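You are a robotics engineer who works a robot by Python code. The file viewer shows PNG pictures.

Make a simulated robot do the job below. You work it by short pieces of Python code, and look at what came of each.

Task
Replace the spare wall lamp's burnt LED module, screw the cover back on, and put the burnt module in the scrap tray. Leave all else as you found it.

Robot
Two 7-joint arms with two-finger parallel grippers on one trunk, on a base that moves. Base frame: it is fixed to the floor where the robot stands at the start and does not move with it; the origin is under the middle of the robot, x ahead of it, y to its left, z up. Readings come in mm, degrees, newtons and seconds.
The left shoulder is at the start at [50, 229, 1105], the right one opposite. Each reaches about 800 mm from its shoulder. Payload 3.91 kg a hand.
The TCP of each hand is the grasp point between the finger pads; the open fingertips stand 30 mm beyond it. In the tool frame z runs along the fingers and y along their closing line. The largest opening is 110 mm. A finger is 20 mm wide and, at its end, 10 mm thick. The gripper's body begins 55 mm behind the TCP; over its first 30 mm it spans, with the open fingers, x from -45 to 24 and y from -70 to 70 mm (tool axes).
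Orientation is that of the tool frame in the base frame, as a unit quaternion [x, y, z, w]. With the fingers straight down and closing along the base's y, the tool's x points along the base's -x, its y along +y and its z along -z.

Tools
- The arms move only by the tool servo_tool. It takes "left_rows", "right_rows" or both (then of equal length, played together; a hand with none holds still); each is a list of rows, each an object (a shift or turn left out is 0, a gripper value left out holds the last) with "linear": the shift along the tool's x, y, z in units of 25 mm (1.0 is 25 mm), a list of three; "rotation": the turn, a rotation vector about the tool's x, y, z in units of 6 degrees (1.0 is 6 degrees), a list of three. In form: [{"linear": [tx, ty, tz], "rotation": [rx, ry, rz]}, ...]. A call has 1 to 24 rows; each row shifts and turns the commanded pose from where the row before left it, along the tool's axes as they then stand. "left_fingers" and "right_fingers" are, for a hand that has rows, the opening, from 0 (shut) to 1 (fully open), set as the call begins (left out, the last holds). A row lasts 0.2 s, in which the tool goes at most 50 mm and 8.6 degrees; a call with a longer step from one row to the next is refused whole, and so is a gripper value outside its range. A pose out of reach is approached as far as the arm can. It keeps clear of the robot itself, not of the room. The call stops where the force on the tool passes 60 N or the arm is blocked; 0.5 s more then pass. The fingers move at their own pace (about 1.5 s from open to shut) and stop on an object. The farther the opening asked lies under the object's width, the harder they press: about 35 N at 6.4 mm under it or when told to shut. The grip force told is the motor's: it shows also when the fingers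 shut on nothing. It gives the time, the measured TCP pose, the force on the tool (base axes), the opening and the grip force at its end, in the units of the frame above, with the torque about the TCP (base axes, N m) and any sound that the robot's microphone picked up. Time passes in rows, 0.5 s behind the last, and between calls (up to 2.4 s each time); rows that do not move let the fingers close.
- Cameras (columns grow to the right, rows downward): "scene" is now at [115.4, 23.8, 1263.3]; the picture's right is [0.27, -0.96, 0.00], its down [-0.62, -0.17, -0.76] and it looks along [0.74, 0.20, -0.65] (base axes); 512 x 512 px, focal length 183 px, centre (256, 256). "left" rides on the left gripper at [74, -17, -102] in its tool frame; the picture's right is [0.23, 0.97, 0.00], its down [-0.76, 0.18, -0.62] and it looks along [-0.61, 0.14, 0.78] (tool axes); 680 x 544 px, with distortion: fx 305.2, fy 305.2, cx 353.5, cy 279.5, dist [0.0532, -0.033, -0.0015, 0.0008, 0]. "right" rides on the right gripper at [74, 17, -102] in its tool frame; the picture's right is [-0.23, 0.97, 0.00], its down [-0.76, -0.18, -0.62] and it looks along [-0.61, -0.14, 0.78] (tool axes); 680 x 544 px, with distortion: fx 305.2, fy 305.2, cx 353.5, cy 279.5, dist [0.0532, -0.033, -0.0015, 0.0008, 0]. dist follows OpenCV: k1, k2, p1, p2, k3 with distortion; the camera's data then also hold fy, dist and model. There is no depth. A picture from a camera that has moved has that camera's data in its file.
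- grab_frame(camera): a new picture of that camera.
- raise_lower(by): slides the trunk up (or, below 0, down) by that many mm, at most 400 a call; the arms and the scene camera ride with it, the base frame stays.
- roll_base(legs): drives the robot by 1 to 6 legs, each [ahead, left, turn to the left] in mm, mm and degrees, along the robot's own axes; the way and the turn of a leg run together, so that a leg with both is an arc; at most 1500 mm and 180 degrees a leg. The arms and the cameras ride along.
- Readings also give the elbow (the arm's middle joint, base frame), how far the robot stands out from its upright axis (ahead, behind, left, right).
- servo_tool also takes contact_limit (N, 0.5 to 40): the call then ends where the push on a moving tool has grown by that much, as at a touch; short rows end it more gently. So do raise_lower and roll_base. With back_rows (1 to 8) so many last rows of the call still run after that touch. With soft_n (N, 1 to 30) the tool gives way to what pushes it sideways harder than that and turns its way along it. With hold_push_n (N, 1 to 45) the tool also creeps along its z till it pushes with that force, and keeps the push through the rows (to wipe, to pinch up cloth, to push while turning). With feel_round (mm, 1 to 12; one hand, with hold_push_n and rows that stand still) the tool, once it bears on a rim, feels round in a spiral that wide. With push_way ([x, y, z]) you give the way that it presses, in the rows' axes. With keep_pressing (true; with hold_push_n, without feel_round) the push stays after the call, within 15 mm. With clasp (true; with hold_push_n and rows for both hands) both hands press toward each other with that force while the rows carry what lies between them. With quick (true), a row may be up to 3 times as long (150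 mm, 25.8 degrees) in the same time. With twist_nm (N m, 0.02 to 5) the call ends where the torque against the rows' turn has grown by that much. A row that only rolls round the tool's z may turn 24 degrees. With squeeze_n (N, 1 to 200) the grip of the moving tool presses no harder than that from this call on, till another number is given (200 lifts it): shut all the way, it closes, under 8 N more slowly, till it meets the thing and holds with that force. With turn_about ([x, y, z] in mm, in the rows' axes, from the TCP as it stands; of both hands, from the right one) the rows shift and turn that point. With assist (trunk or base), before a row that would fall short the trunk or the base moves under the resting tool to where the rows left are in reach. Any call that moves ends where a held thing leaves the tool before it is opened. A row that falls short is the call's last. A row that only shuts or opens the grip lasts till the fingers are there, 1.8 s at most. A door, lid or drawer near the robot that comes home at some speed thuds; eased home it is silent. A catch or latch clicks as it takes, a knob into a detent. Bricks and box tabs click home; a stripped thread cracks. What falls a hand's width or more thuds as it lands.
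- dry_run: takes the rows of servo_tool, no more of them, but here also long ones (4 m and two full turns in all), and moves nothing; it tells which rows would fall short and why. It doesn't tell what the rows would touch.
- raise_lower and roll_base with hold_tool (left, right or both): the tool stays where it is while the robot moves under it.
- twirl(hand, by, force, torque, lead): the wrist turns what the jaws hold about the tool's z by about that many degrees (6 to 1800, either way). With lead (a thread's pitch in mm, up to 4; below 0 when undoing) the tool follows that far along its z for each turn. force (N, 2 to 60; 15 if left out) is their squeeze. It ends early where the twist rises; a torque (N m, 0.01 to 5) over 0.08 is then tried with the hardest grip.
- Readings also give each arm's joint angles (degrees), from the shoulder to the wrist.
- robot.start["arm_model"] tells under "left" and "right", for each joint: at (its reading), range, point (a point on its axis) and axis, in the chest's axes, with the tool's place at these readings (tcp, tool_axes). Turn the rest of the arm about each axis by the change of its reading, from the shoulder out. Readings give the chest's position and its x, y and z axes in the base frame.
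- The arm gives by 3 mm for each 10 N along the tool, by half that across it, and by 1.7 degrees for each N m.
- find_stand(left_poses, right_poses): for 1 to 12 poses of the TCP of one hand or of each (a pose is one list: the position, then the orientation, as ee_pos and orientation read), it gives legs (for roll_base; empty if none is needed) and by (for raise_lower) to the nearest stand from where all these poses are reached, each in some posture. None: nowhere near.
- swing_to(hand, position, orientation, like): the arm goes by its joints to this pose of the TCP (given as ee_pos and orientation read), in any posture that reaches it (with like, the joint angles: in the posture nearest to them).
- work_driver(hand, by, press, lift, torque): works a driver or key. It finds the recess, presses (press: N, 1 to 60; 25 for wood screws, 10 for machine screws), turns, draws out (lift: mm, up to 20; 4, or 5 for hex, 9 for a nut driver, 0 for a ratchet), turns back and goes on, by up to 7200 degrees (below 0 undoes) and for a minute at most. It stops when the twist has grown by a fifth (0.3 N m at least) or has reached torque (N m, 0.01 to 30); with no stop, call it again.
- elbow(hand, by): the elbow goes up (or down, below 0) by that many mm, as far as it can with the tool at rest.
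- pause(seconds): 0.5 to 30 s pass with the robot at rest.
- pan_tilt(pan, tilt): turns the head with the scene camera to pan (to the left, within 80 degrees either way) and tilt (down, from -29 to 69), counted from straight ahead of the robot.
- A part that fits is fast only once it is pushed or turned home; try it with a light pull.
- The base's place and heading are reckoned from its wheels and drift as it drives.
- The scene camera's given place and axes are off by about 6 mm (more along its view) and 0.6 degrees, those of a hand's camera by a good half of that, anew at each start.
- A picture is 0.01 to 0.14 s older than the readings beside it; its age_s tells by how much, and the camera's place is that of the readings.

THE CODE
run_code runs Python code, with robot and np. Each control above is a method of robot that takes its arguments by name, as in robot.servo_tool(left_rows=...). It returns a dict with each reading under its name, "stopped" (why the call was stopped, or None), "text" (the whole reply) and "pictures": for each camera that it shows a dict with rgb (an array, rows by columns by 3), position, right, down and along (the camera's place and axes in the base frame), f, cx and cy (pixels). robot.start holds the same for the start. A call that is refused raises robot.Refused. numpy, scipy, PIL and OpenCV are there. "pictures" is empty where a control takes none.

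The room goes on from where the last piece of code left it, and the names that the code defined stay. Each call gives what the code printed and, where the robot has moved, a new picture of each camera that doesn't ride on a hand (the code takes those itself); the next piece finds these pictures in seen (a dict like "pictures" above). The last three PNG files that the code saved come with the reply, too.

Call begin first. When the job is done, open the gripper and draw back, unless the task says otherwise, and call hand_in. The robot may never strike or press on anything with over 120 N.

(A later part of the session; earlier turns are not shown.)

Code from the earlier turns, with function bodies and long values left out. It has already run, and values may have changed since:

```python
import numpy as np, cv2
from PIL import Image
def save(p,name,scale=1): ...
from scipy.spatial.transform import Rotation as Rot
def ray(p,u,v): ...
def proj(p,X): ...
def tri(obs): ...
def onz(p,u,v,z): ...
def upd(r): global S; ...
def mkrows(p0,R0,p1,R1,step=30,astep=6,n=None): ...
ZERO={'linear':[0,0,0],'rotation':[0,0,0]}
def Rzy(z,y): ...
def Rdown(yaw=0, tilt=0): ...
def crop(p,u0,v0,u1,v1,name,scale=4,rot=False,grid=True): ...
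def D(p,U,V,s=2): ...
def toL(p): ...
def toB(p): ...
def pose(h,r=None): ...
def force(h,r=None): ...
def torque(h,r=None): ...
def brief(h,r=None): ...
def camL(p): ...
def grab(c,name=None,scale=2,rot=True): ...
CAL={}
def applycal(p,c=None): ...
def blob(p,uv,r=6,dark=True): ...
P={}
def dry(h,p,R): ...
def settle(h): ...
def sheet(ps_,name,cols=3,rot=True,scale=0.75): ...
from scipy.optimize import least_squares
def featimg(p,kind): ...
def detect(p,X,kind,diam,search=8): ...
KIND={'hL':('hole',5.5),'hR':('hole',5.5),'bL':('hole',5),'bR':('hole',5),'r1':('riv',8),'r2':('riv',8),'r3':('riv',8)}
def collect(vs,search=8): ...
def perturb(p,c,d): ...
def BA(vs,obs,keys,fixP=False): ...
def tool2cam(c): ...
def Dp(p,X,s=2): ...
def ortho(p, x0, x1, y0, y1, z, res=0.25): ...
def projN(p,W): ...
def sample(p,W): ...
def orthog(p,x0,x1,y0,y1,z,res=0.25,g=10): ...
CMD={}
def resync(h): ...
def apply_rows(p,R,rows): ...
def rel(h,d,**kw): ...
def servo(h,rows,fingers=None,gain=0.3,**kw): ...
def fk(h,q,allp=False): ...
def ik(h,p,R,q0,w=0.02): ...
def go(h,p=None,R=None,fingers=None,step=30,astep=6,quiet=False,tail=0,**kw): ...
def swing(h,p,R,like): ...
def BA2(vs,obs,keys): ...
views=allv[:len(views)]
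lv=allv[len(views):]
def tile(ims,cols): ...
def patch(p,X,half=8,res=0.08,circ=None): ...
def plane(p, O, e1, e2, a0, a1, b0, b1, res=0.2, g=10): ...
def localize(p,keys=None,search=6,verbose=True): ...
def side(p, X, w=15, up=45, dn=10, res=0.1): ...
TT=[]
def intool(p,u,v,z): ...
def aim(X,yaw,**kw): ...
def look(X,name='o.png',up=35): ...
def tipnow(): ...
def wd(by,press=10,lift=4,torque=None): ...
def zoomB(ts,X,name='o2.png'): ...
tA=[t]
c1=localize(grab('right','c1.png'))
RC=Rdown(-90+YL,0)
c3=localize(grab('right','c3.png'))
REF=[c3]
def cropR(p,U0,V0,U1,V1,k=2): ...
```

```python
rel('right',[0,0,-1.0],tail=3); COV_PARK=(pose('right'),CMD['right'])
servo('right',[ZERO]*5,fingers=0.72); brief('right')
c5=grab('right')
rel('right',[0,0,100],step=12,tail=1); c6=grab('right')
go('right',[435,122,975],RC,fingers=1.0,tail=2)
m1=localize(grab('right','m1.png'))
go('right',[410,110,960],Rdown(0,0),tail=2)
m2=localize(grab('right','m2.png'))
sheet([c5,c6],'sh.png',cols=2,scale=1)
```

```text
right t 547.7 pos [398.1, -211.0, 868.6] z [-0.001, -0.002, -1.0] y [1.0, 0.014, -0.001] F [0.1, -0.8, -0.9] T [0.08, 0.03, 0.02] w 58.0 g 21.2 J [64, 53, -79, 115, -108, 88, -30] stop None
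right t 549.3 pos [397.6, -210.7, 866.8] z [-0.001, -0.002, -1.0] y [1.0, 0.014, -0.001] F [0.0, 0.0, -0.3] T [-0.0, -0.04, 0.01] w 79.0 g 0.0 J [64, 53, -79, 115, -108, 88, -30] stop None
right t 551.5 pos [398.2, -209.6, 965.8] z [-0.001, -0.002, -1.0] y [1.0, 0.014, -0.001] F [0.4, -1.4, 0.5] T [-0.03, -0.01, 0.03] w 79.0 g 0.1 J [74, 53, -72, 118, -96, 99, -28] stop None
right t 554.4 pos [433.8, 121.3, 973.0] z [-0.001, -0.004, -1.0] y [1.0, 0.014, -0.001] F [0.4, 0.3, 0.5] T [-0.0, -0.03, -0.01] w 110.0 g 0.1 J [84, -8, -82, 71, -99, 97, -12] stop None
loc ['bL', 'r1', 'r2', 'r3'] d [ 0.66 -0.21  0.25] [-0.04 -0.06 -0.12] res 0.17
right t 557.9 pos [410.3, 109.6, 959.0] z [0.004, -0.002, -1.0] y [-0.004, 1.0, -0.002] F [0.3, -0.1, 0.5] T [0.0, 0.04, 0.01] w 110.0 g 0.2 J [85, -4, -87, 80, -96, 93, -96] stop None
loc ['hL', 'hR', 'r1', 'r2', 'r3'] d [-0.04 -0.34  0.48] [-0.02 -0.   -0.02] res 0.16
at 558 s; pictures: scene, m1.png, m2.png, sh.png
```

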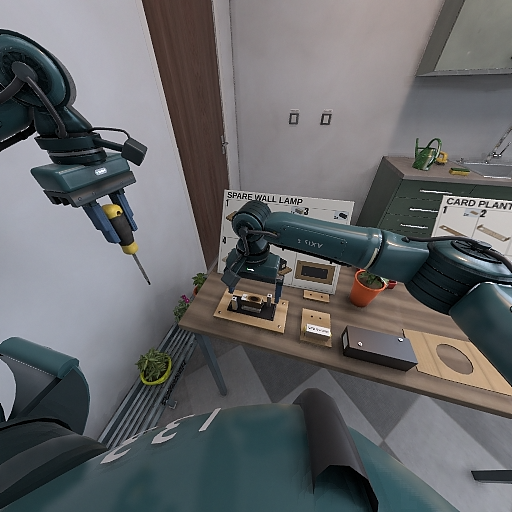

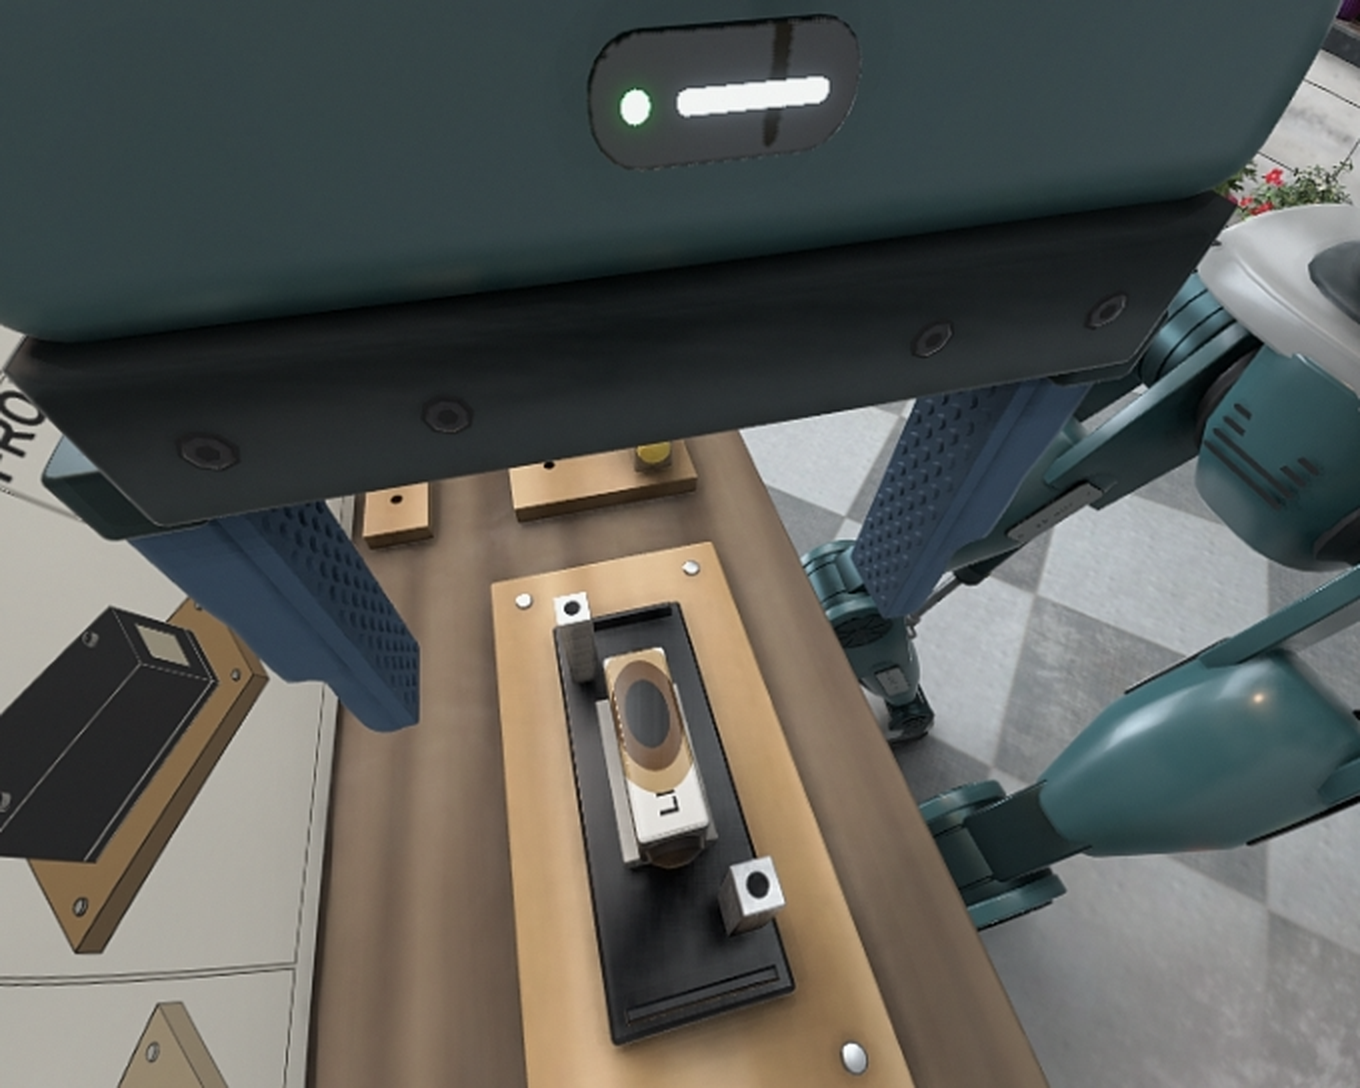

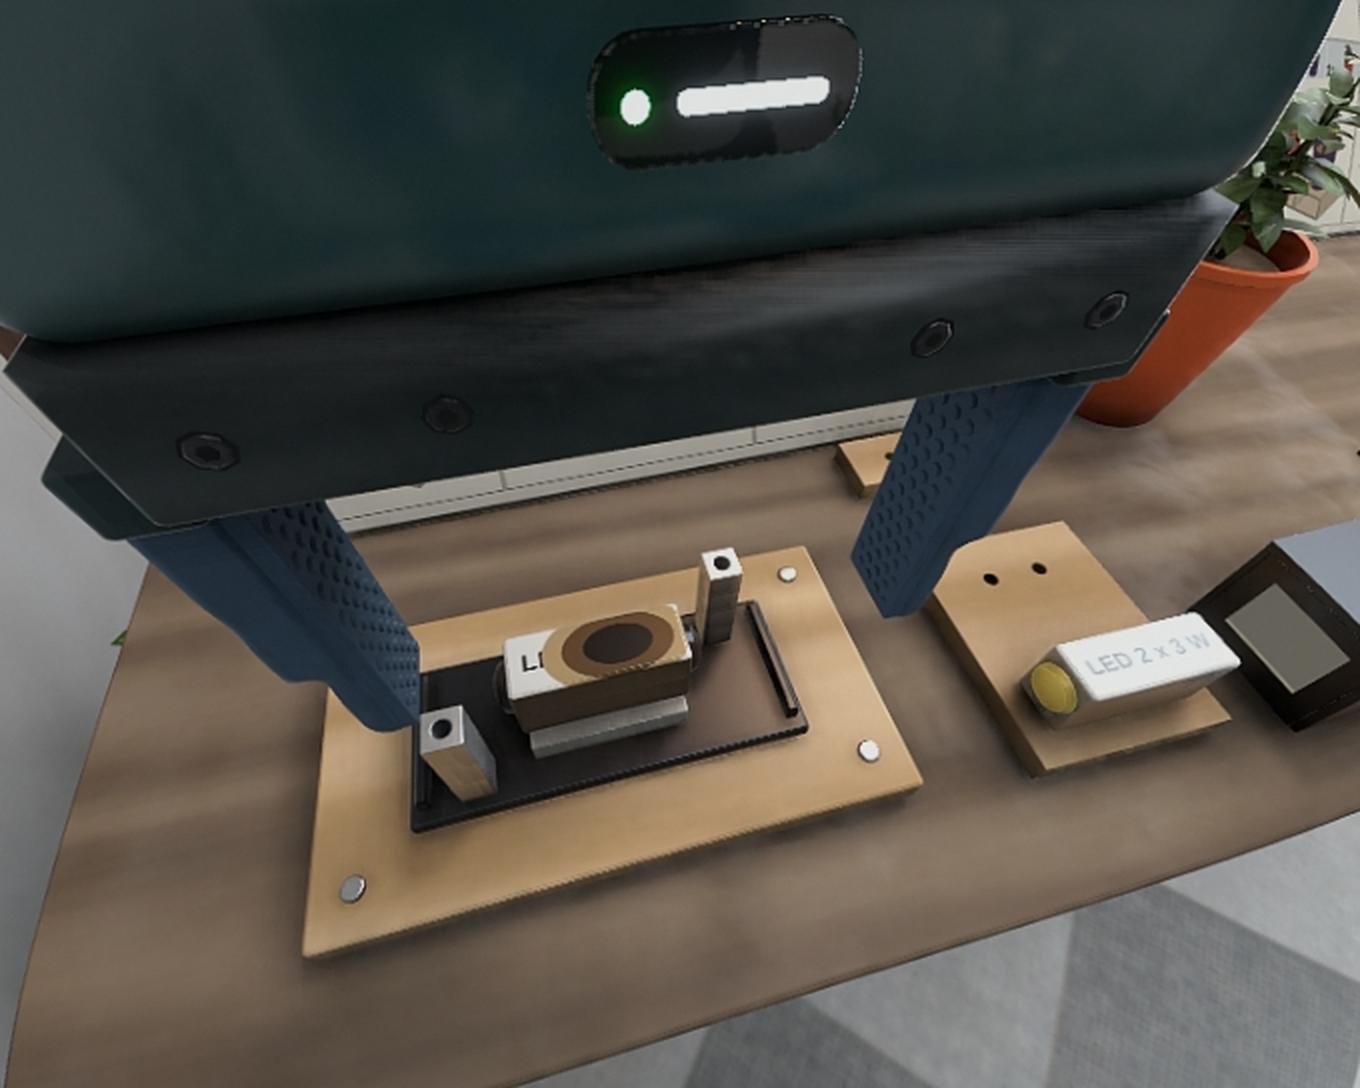

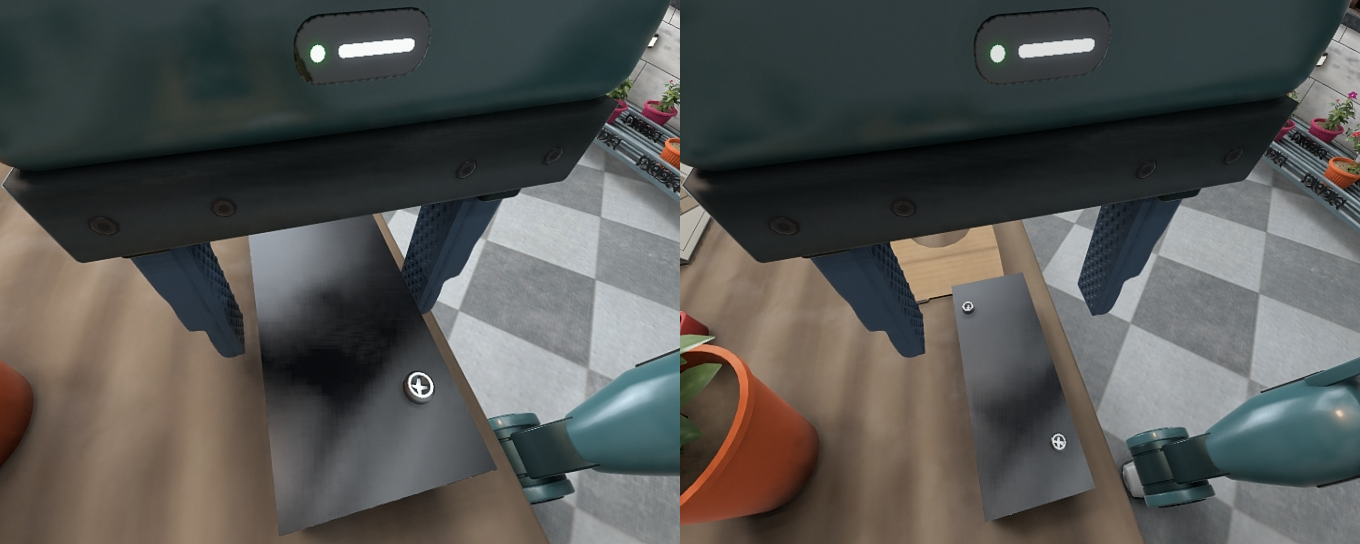

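```python
print('pA',tri([D(m1,758,884),D(m2,441,729)]),'pB',tri([D(m1,572,607),D(m2,722,563)]))
P['pA']=tri([D(m1,758,884),D(m2,441,729)])[0]; P['pB']=tri([D(m1,572,607),D(m2,722,563)])[0]
for k in('pA','pB'):
    o=[(p,*detect(p,P[k],'hole',4.8,search=2)) for p in(m1,m2) if detect(p,P[k],'hole',4.8,search=2) is not None]
    print(k,len(o),tri(o) if len(o)>1 else '')
print('mod corners',tri([D(m1,639,843),D(m2,505,641)]),tri([D(m1,710,824),D(m2,511,702)]),tri([D(m1,603,659),D(m2,680,603)]),tri([D(m1,664,647),D(m2,692,658)]))
print('socket',tri([D(m1,718,837),D(m2,531,738)]),tri([D(m1,678,683),D(m2,688,705)]))
Image.fromarray(np.vstack([orthog(p,410,460,70,180,875,0.1) for p in (m1,m2)])).save('o.png')
Image.fromarray(tile([orthog(p,375,420,-110,-20,860,0.13) for p in (m2,views[1],views[5],views[6],views[7],views[10])],2)).save('o2.png')
```

```text
pA (array([416.25, 170.2 , 888.38]), [0.13, 0.13]) pB (array([453.32,  74.86, 888.46]), [0.11, 0.11])
pA 1 
pB 2 (array([453.54,  75.03, 888.35]), [0.09, 0.09])
mod corners (array([445.14, 151.9 , 879.76]), [0.12, 0.12]) (array([423.66, 151.59, 879.6 ]), [0.03, 0.03]) (array([445.99,  91.98, 879.31]), [0.49, 0.49]) (array([424.13,  93.56, 881.41]), [0.18, 0.18])
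socket (array([419.74, 150.17, 856.66]), [1.0, 1.0]) (array([419.31,  95.6 , 855.17]), [0.84, 0.84])
at 558 s; pictures: o.png, o2.png
```

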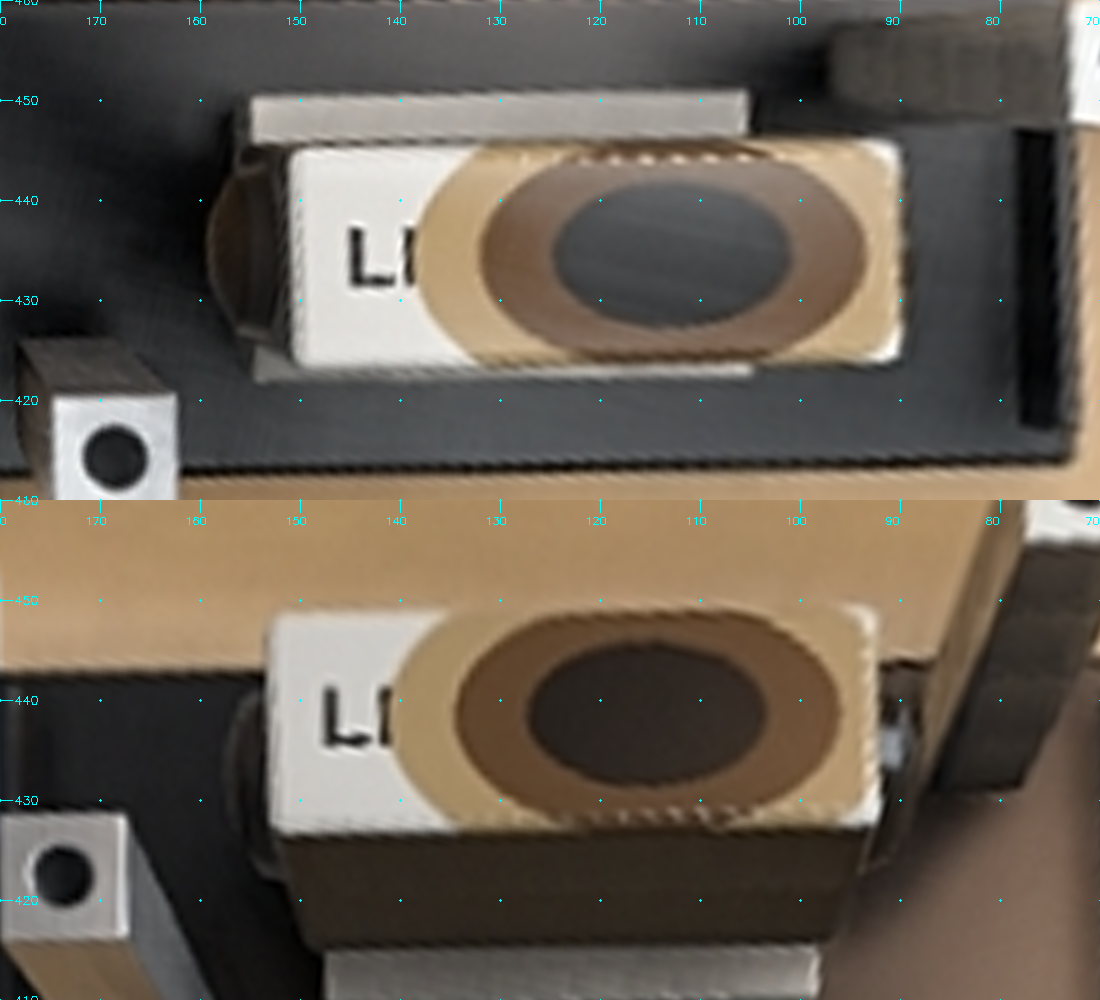

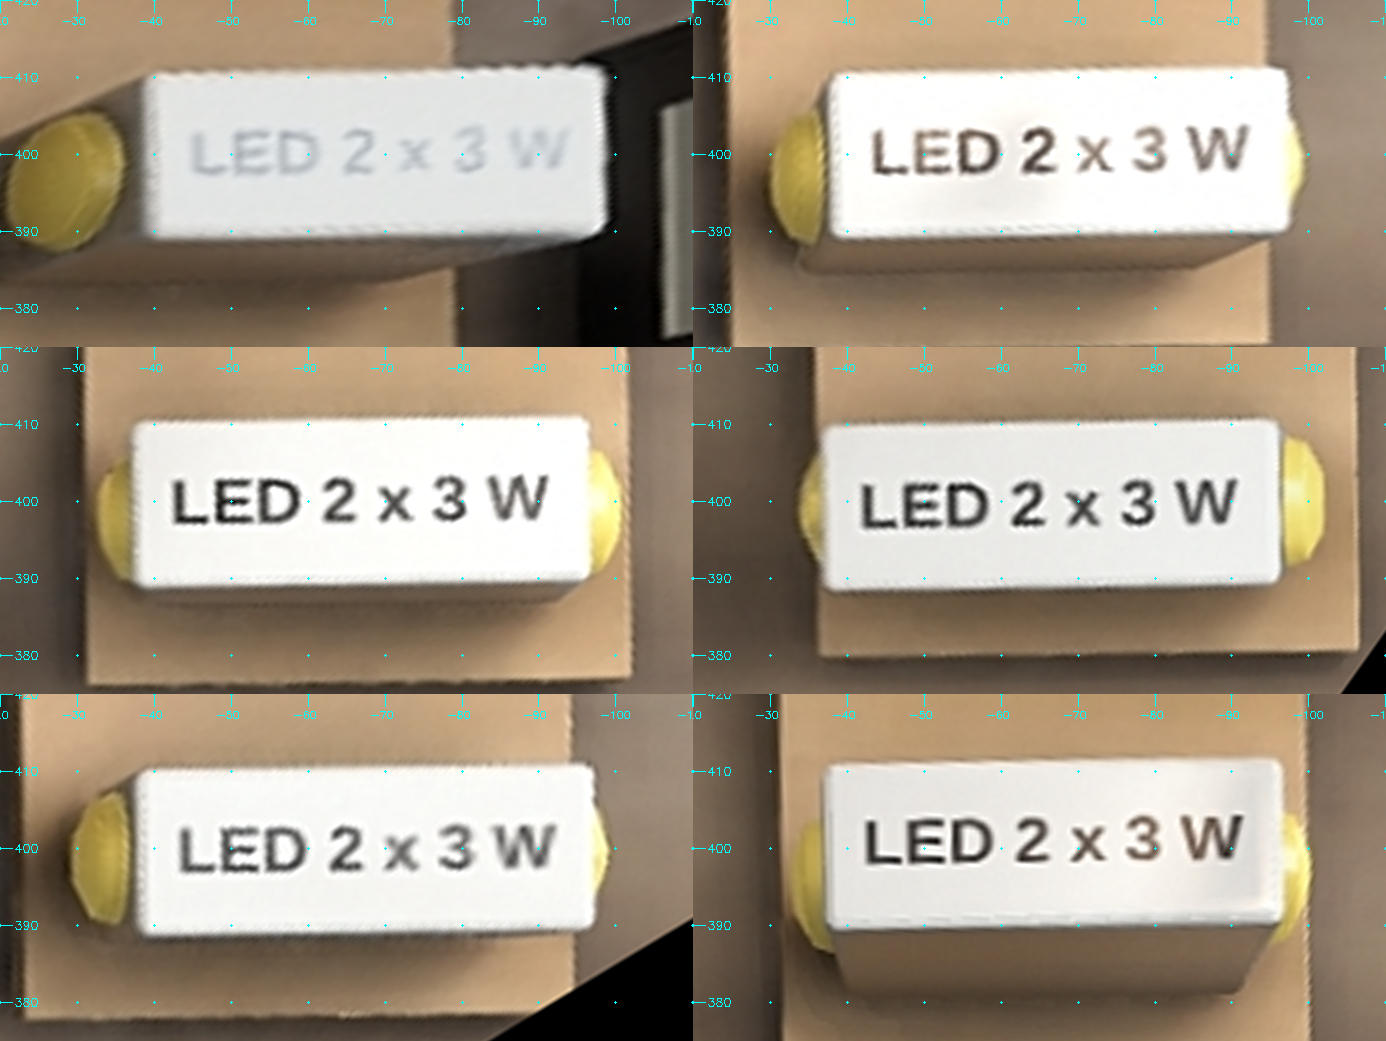

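```python
P['pA']=np.array([416.3,170.3,888.4]); P['pB']=np.array([453.5,75.0,888.4])
KIND['pA']=('hole',5.2); KIND['pB']=('hole',5.2)
MS=np.array([434.75,122.3,879.7])
go('right',[435,122,960],RC,fingers=0.38)
go('right',[MS[0],MS[1],920],RC,step=10,tail=2)
k0=localize(grab('right'),search=3)
go('right',[MS[0],MS[1],890],RC,step=5,contact_limit=5,tail=2)
k1=localize(grab('right','k1.png'),search=3); print(k1.get('tcp_true',k1['tcp'])[0])
```

```text
right t 561.3 pos [435.6, 121.8, 957.4] z [-0.004, -0.002, -1.0] y [1.0, 0.007, -0.004] F [0.5, -0.8, 0.0] T [-0.02, -0.01, 0.01] w 42.0 g 0.1 J [83, -8, -84, 70, -99, 95, -13] stop None
right t 562.5 pos [434.1, 121.1, 920.5] z [-0.004, -0.005, -1.0] y [1.0, 0.009, -0.004] F [-0.6, 0.7, -0.4] T [-0.01, -0.01, 0.02] w 42.0 g 0.0 J [79, -8, -85, 70, -102, 92, -13] stop None
loc ['r2', 'pA', 'pB'] d [0.39 0.07 0.39] [ 0.06 -0.08  0.1 ] res 0.26
right t 564.5 pos [434.9, 122.4, 888.7] z [-0.004, -0.005, -1.0] y [1.0, 0.009, -0.004] F [0.2, -0.2, 0.1] T [-0.0, 0.02, -0.04] w 42.0 g 0.1 J [76, -8, -88, 68, -104, 89, -14] stop None
no landmarks
[434.94 122.37 888.7 ]
at 565 s; pictures: scene, k1.png
```

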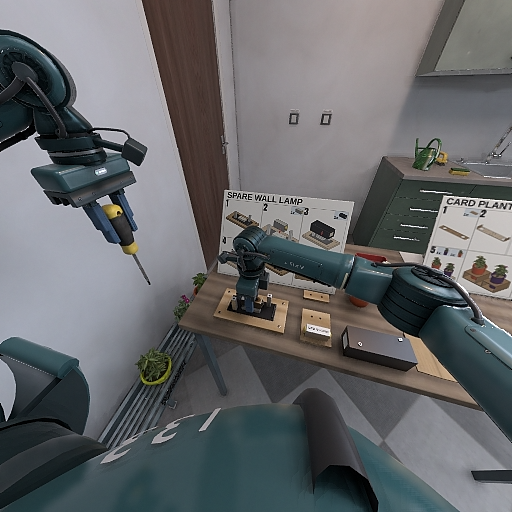

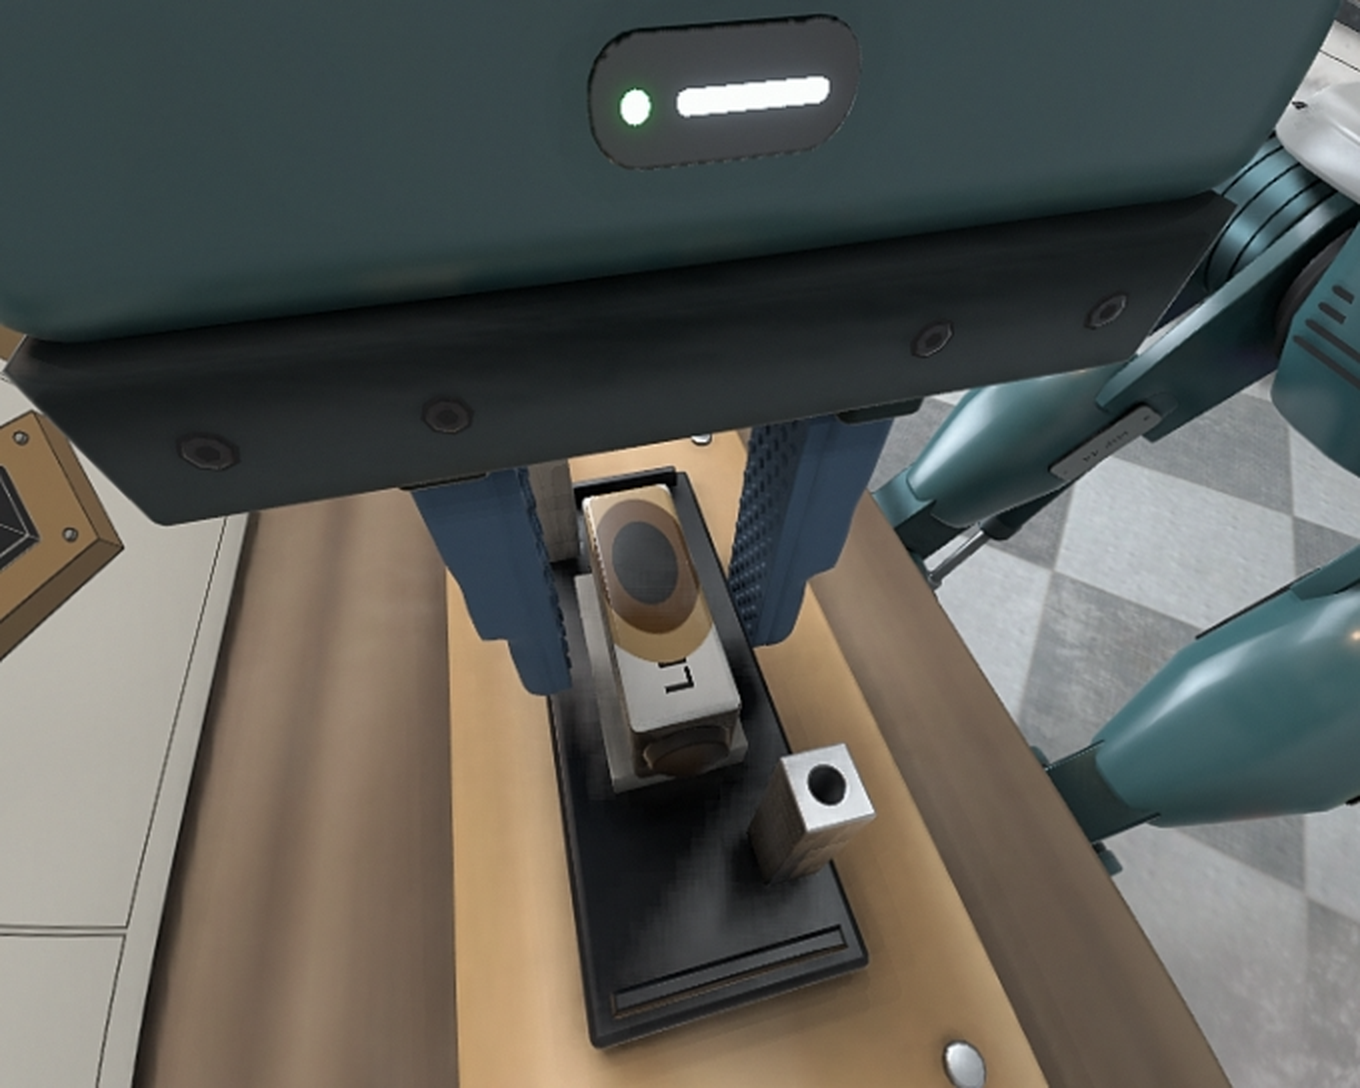

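```python
servo('right',[ZERO]*6,fingers=0.0,squeeze_n=200); brief('right')
k2=grab('right'); MOD_SEAT=(pose('right'),CMD['right']); MREF=[k2]
for i in range(6):
    r=rel('right',[0,0,3],step=1.0,tail=2)
    MREF.append(grab('right'))
    tx=r['text']; ex=tx[tx.find('head pan'):].split('\n',1)[1:]
    if ex: print(ex)
    if r['stopped'] or force('right')[2]<-30: break
save(dict(rgb=np.asarray(MREF[-1]['rgb'])[::-1,::-1]),'t.png',2)
```

```text
right t 566.3 pos [435.2, 122.2, 888.6] z [0.003, -0.003, -1.0] y [1.0, 0.011, 0.003] F [1.9, -0.4, 0.2] T [0.02, -0.06, 0.0] w 21.1 g 35.3 J [76, -8, -88, 68, -105, 89, -14] stop None
right t 567.4 pos [435.3, 122.4, 888.7] z [0.001, -0.006, -1.0] y [1.0, 0.011, 0.001] F [-0.4, -1.9, -7.9] T [-0.08, 0.03, 0.01] w 21.1 g 34.6 J [76, -8, -88, 68, -104, 89, -14] stop None
right t 568.5 pos [435.0, 122.2, 891.7] z [0.0, -0.003, -1.0] y [1.0, 0.011, 0.0] F [-0.2, -0.7, -10.0] T [0.03, 0.01, -0.01] w 21.1 g 34.7 J [76, -8, -88, 68, -104, 89, -14] stop None
right t 569.7 pos [435.0, 122.3, 897.6] z [-0.001, -0.002, -1.0] y [1.0, 0.009, -0.001] F [-0.1, -0.2, 0.2] T [0.02, 0.06, 0.02] w 21.1 g 34.5 J [77, -8, -87, 69, -104, 90, -14] stop None
['heard: pop']
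right t 570.7 pos [433.9, 122.3, 901.9] z [0.002, -0.001, -1.0] y [1.0, 0.009, 0.002] F [0.1, 0.3, -0.2] T [0.0, -0.01, 0.02] w 21.1 g 35.4 J [77, -8, -87, 69, -104, 90, -14] stop None
right t 571.8 pos [435.4, 122.2, 904.4] z [0.002, -0.001, -1.0] y [1.0, 0.009, 0.002] F [-0.0, -0.4, -0.6] T [0.02, 0.05, 0.03] w 21.1 g 34.8 J [78, -8, -87, 69, -103, 90, -14] stop None
right t 572.9 pos [434.6, 122.7, 906.2] z [0.002, -0.001, -1.0] y [1.0, 0.009, 0.002] F [0.6, 0.0, -1.0] T [-0.02, -0.02, 0.01] w 21.1 g 35.3 J [78, -8, -86, 69, -103, 91, -13] stop None
at 573 s; pictures: scene, t.png
```

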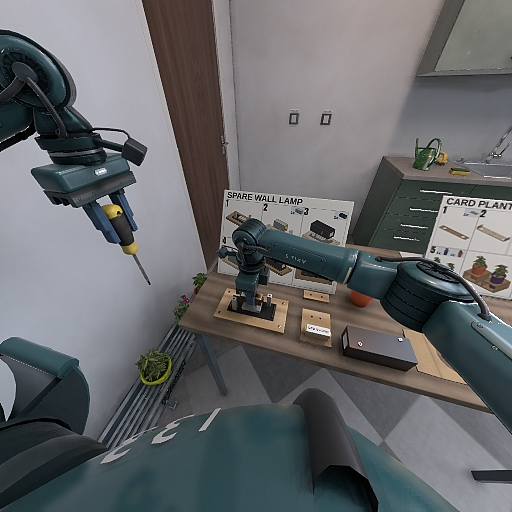

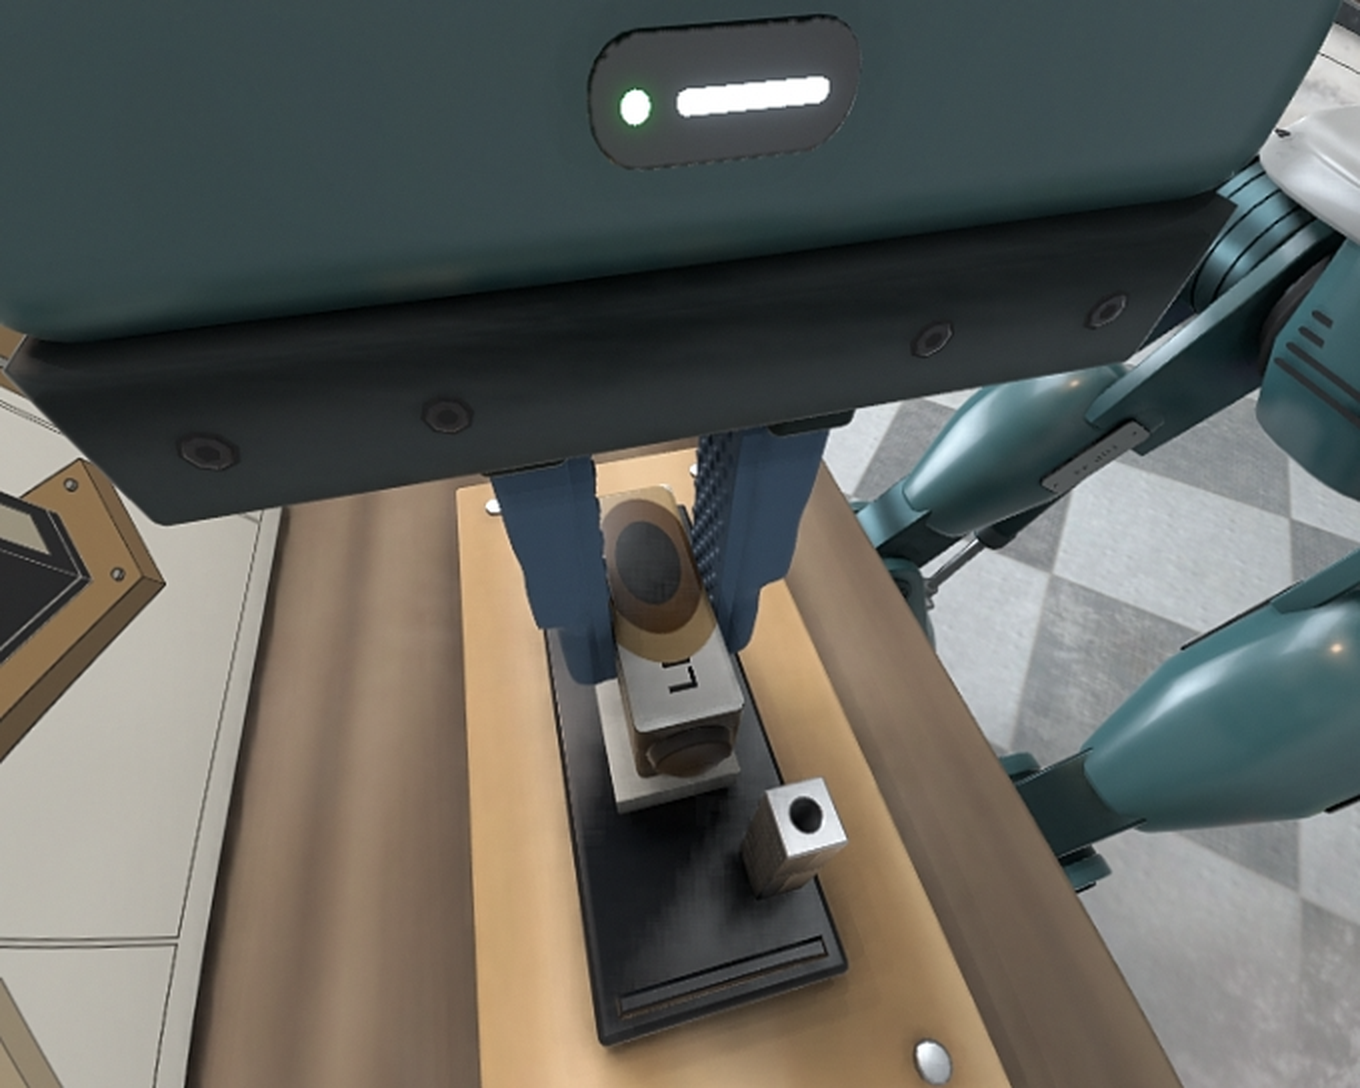

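```python
go('right',[435,122.3,965],RC,step=10)
go('right',[440,50,965],RC,tail=2)
s1=localize(grab('right','s1.png'),search=3)
HC=(P['hL']+P['hR'])/2
go('right',[HC[0],HC[1],930],RC,tail=1)
go('right',[HC[0],HC[1],895],RC,step=8,tail=2)
s2=localize(grab('right','s2.png'),search=3); print(HC,s2.get('tcp_true',s2['tcp'])[0])
```

```text
right t 574.5 pos [435.2, 123.4, 964.7] z [0.002, -0.001, -1.0] y [1.0, 0.009, 0.002] F [0.2, -0.2, -0.4] T [0.03, 0.02, 0.01] w 21.1 g 35.2 J [83, -8, -83, 71, -99, 96, -12] stop None
right t 575.7 pos [440.9, 49.9, 962.8] z [-0.001, 0.006, -1.0] y [1.0, 0.011, -0.001] F [-0.1, 0.6, 0.0] T [-0.01, 0.01, -0.03] w 21.1 g 35.1 J [82, 5, -82, 85, -98, 96, -12] stop None
loc ['bL', 'bR', 'r1', 'pB'] d [-0.02  0.53  1.46] [-0.08 -0.04  0.01] res 0.16
right t 577.1 pos [453.8, -64.4, 931.2] z [-0.005, 0.004, -1.0] y [1.0, 0.014, -0.005] F [0.2, 0.5, -0.4] T [-0.03, 0.0, -0.01] w 21.1 g 35.0 J [79, 25, -83, 96, -100, 93, -20] stop None
right t 578.7 pos [455.1, -65.1, 895.6] z [-0.005, 0.004, -1.0] y [1.0, 0.011, -0.005] F [0.1, 0.2, -0.4] T [0.01, 0.01, 0.01] w 21.1 g 34.5 J [76, 25, -85, 94, -103, 90, -21] stop None
loc ['bR'] d [ 0.08 -0.15  0.11] [-0. -0. -0.] res 0.01
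[455.25 -66.21 833.03] [455.19 -65.23 895.71]
at 579 s; pictures: scene, s1.png, s2.png
```

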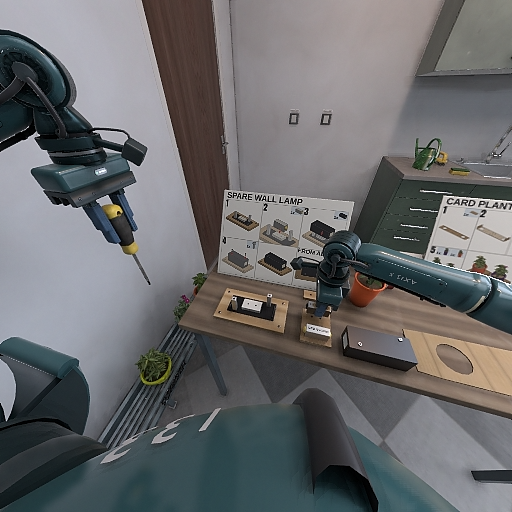

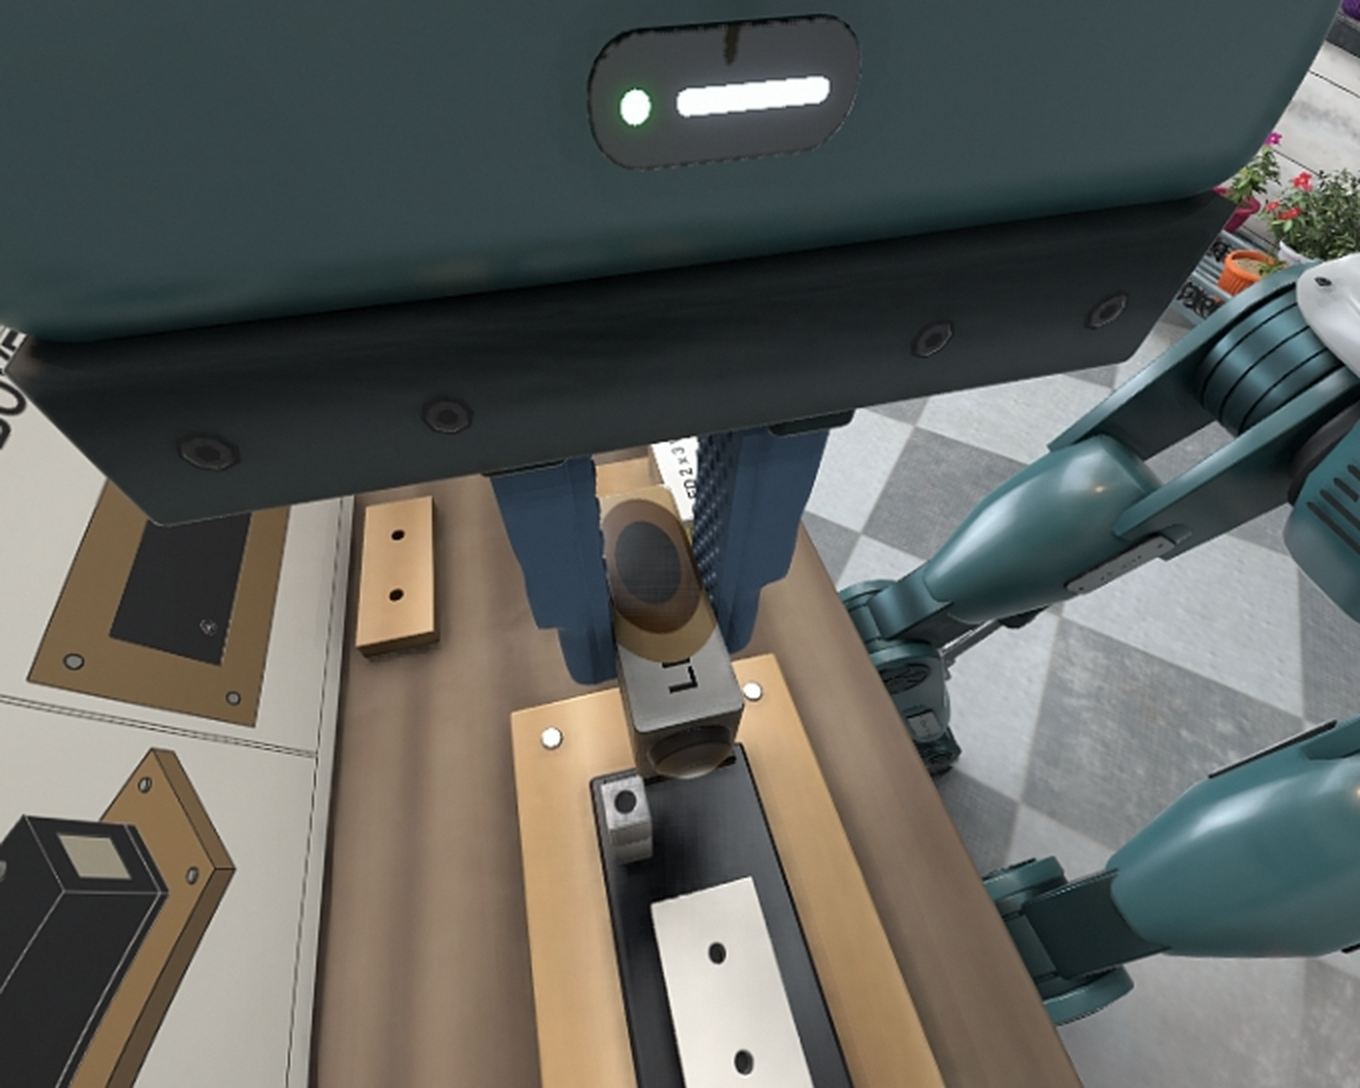

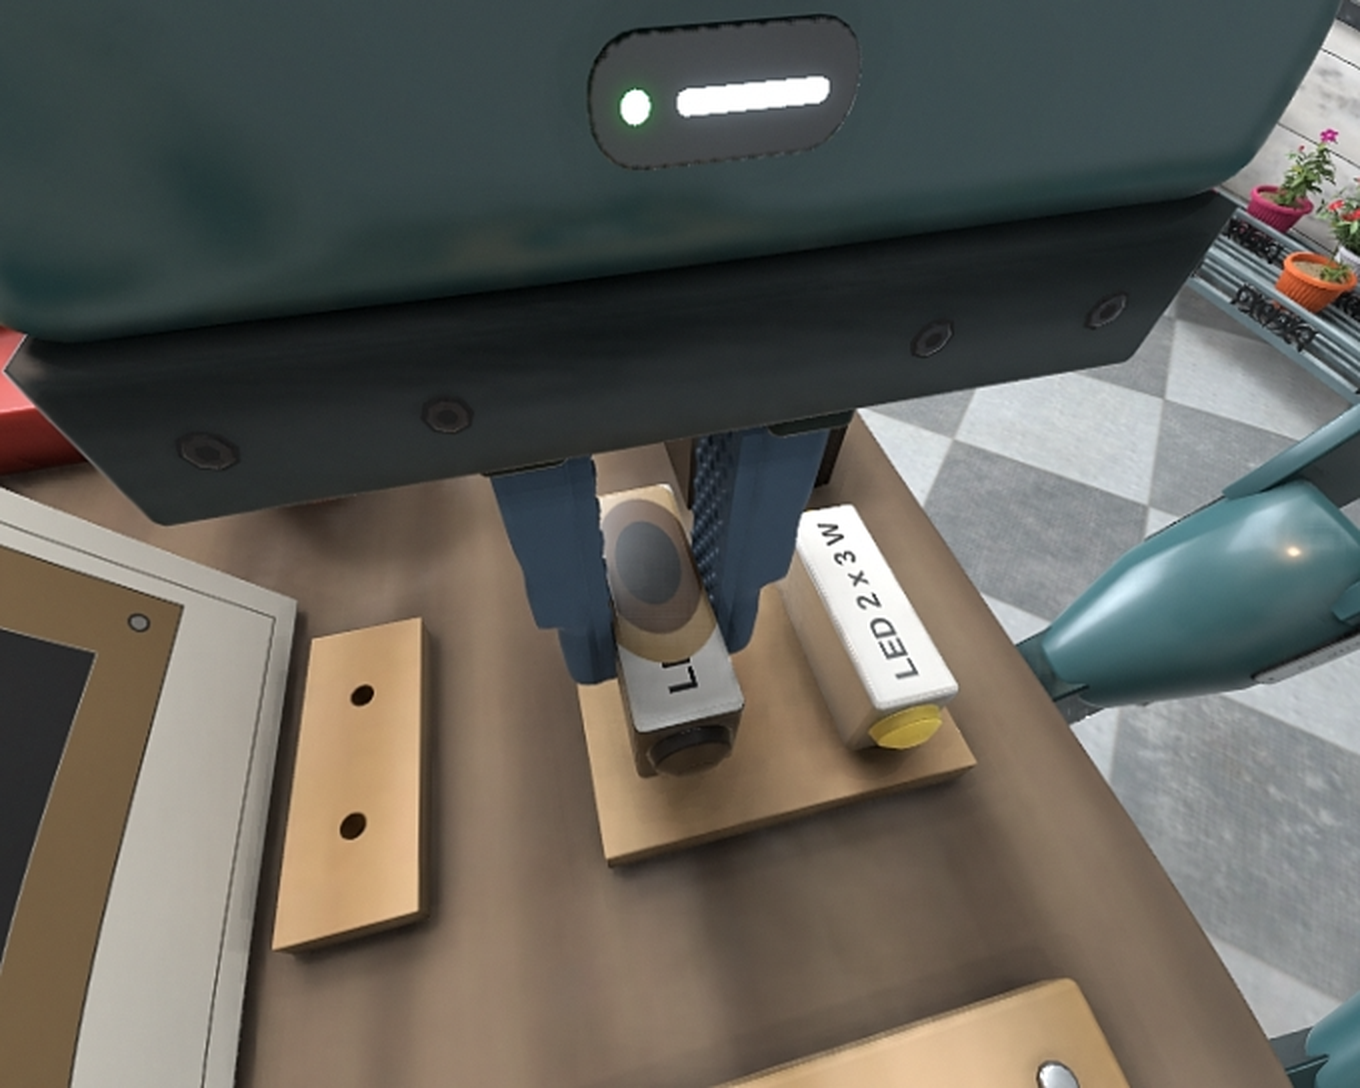

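```python
def detect(p,X,kind,diam,search=2.5):
    search=min(search,2.5); res=0.15; rad=diam/2; half=rad*1.5+search
    X=np.array(X,float)
    n=int(half/res); g=np.arange(-n,n+1)*res
    A,B=np.meshgrid(g,g); W=X+np.stack([A,B,0*A],-1)
    if ((W-p['position'])@p['along']).min()<20: return None
    u,v=projN(p,W); c=proj(p,X)
    if not(3<c[0]<676 and 3<c[1]<540): return None
    f=featimg(p,kind).astype(np.float32)
    w=cv2.remap(f,u.astype(np.float32),v.astype(np.float32),cv2.INTER_CUBIC,borderMode=cv2.BORDER_REPLICATE)
    m=int(rad*1.45/res); yy,xx=np.mgrid[-m:m+1,-m:m+1]*res; rr=np.hypot(xx,yy)
    T=np.clip((rad-rr)/0.8+0.5,0,1).astype(np.float32); mask=(rr<=rad*1.45).astype(np.float32)
    sc=cv2.matchTemplate(w,T,cv2.TM_CCOEFF_NORMED,mask=mask); sc=np.nan_to_num(sc,nan=0,posinf=0,neginf=0)
    k=np.unravel_index(np.argmax(sc),sc.shape)
    if sc[k]<0.85 or min(k)==0 or k[0]==sc.shape[0]-1 or k[1]==sc.shape[1]-1: return None
    def sub(a,b,c_): return 0.5*(a-c_)/(a-2*b+c_)
    dy=k[0]+sub(sc[k[0]-1,k[1]],sc[k],sc[k[0]+1,k[1]])+m-n; dx=k[1]+sub(sc[k[0],k[1]-1],sc[k],sc[k[0],k[1]+1])+m-n
    Y=X+[dx*res,dy*res,0]
    for e in([rad,0,0],[-rad,0,0],[0,rad,0],[0,-rad,0]):
        c=proj(p,Y+np.array(e)*0.8)
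        if not(0<=c[0]<=679 and 0<=c[1]<=543): return None
    return proj(p,Y)
KIND.update({'hL':('hole',5.6),'hR':('hole',5.6),'bL':('hole',5.4),'bR':('hole',5.4),'pA':('hole',5.6),'pB':('hole',5.6)})
def localize(p,keys=None,search=2.5,verbose=True):
    ob=[]; p=applycal(dict(p))
    for k,(kind,dm) in KIND.items():
        if keys and k not in keys: continue
        uv=detect(p,P[k],kind,dm,search)
        if uv is not None: ob.append((k,uv))
    c=CAL[p['cam']]
    if not ob:
        if verbose: print('no landmarks')
        return dict(p,d=np.zeros(6),tcp_true=p['tcp'],ob=ob)
    def res(d):
        q=perturb(p,c,d); return np.r_[np.concatenate([(proj(q,P[k])-uv)/0.25 for k,uv in ob]),d[:3]/0.8,d[3:]/np.radians(.1)]
    s=least_squares(res,np.zeros(6),loss='soft_l1',f_scale=2,x_scale='jac')
    q=perturb(p,c,s.x); q['d']=s.x; q['ob']=ob
    q['tcp_true']=(p['tcp'][0]+s.x[:3],Rot.from_rotvec(s.x[3:])*p['tcp'][1])
    if verbose: print('loc',[k for k,_ in ob],'tcp',q['tcp_true'][0],'d',s.x[:3],np.degrees(s.x[3:]),'res',np.abs(s.fun[:2*len(ob)]*.25).max().round(2))
    return q
m1=localize(m1); m2=localize(m2); s1=localize(s1); s2=localize(s2); k0=localize(k0); k1=localize(k1)
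MREF=[localize(p) for p in MREF]
print(onz(*D(s1,717,953),851.5),onz(*D(s1,743,1061),851.5))
REF=[localize(p,keys=['r1','r2','r3','bL','bR']) for p in REF]
```

```text
loc ['hL', 'bL', 'r1', 'r2', 'r3', 'pA', 'pB'] tcp [434.24 121.3  973.17] d [ 0.41 -0.03  0.17] [-0.07 -0.14 -0.09] res 0.28
loc ['hL', 'hR', 'r1', 'r2', 'r3', 'pA', 'pB'] tcp [410.2  109.36 959.45] d [-0.09 -0.24  0.45] [-0.04 -0.01 -0.01] res 0.27
loc ['bL', 'bR', 'r1', 'pB'] tcp [440.87  50.51 964.32] d [-0.04  0.61  1.52] [-0.08 -0.04 -0.  ] res 0.15
loc ['bL', 'bR'] tcp [455.01 -64.75 896.28] d [-0.1   0.32  0.68] [-0.   -0.01 -0.01] res 0.23
loc ['r2', 'pA', 'pB'] tcp [434.55 121.05 920.73] d [ 0.48 -0.02  0.23] [ 0.07 -0.08  0.06] res 0.32
loc ['pA'] tcp [434.01 122.   889.05] d [-0.93 -0.37  0.35] [0.   0.   0.01] res 0.02
loc ['pA'] tcp [433.28 121.94 889.07] d [-1.89 -0.27  0.47] [0.01 0.   0.02] res 0.04
loc ['pA'] tcp [435.35 121.09 888.92] d [ 0.   -1.26  0.22] [0.   0.   0.01] res 0.03
loc ['r3', 'pA'] tcp [434.22 121.05 891.57] d [-0.76 -1.12 -0.13] [-0.04 -0.12 -0.05] res 0.27
loc ['r3', 'pA'] tcp [433.56 122.79 898.38] d [-1.39  0.52  0.78] [ 0.02 -0.12 -0.09] res 0.28
loc ['pA'] tcp [432.54 120.98 902.42] d [-1.4  -1.29  0.52] [0.   0.01 0.02] res 0.04
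loc ['r3', 'pA'] tcp [434.28 121.67 904.63] d [-1.11 -0.49  0.23] [-0.02 -0.11 -0.06] res 0.29
loc ['r3', 'pA'] tcp [433.79 122.49 907.12] d [-0.77 -0.21  0.92] [ 0.03 -0.1  -0.08] res 0.25
[434.92 110.6  851.5 ] [434.76 134.21 851.5 ]
no landmarks
no landmarks
no landmarks
no landmarks
no landmarks
loc ['r3'] tcp [433.93 120.44 921.31] d [-0.36 -1.09  0.01] [-0.02  0.01  0.02] res 0.03
loc ['r3'] tcp [433.48 120.09 942.52] d [-0.42 -1.36  0.02] [-0.03  0.01  0.02] res 0.04
loc ['r3'] tcp [433.17 120.64 967.22] d [-0.83 -0.82  0.12] [-0.02  0.03  0.03] res 0.04
at 579 s; pictures: none, as the robot has not moved
```

```python
P['sL']=np.array([434.76,134.2,851.5]); P['sR']=np.array([434.92,110.6,851.5]); KIND['sL']=('hole',4.8); KIND['sR']=('hole',4.8)
def inhand(p,z,x0=-40,x1=45,w=20,res=0.1):
    q=applycal(dict(p)); tp,R=q['tcp']; M=R.as_matrix()
    return plane(q,tp+M[:,2]*z,M[:,0],M[:,1],x0,x1,-w,w,res,g=5)
a=inhand(MREF[-1],9.3)
extra=[m1,m2,s1,s2,k0,k1,MREF[3],MREF[5],MREF[6],c1,TT[0][0],tA[0]]+[TT[0][1],TT[2][1]]
keysok=lambda p: [k for k in KIND if (k not in('pA','pB') or p in newer) ]
vs=views+lv+extra; ob=[]
for i,p in enumerate(vs):
    opened=any(p is q for q in extra[:9])
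    for k,(kind,dm) in KIND.items():
        if k in('sL','sR') or (k in('pA','pB') and not opened): continue
        uv=detect(p,P[k],kind,dm)
        if uv is not None: ob.append((i,k,uv))
print(len(ob))
cc2,dd2,XX2=BA2(vs,ob,[k for k in KIND if k not in('sL','sR')]); print({k:XX2[k]-P[k] for k in XX2})
old=dict(CAL); CAL.update(cc2); b=inhand(MREF[-1],9.3); CAL.update(old)
Image.fromarray(np.vstack([a,b])).save('o.png')
```

```text
174
rms 0.08329667700192896 {'right': array([0.05, 3.28, 0.49, 0.05, 0.21, 0.4 ]), 'left': array([-2.87,  0.56,  2.64,  0.04,  0.27,  0.34])}
{'hL': array([-0.  , -0.34, -0.94]), 'hR': array([-0.03, -0.43, -1.  ]), 'bL': array([ 0.24, -0.46, -0.9 ]), 'bR': array([ 0.26, -0.55, -1.06]), 'r1': array([ 0.27, -0.11, -0.57]), 'r2': array([ 0.03,  0.04, -0.54]), 'r3': array([ 0.34,  0.46, -0.53]), 'pA': array([ 0.55,  0.21, -1.03]), 'pB': array([ 0.34, -0.08, -0.97])}
at 579 s; pictures: o.png
```

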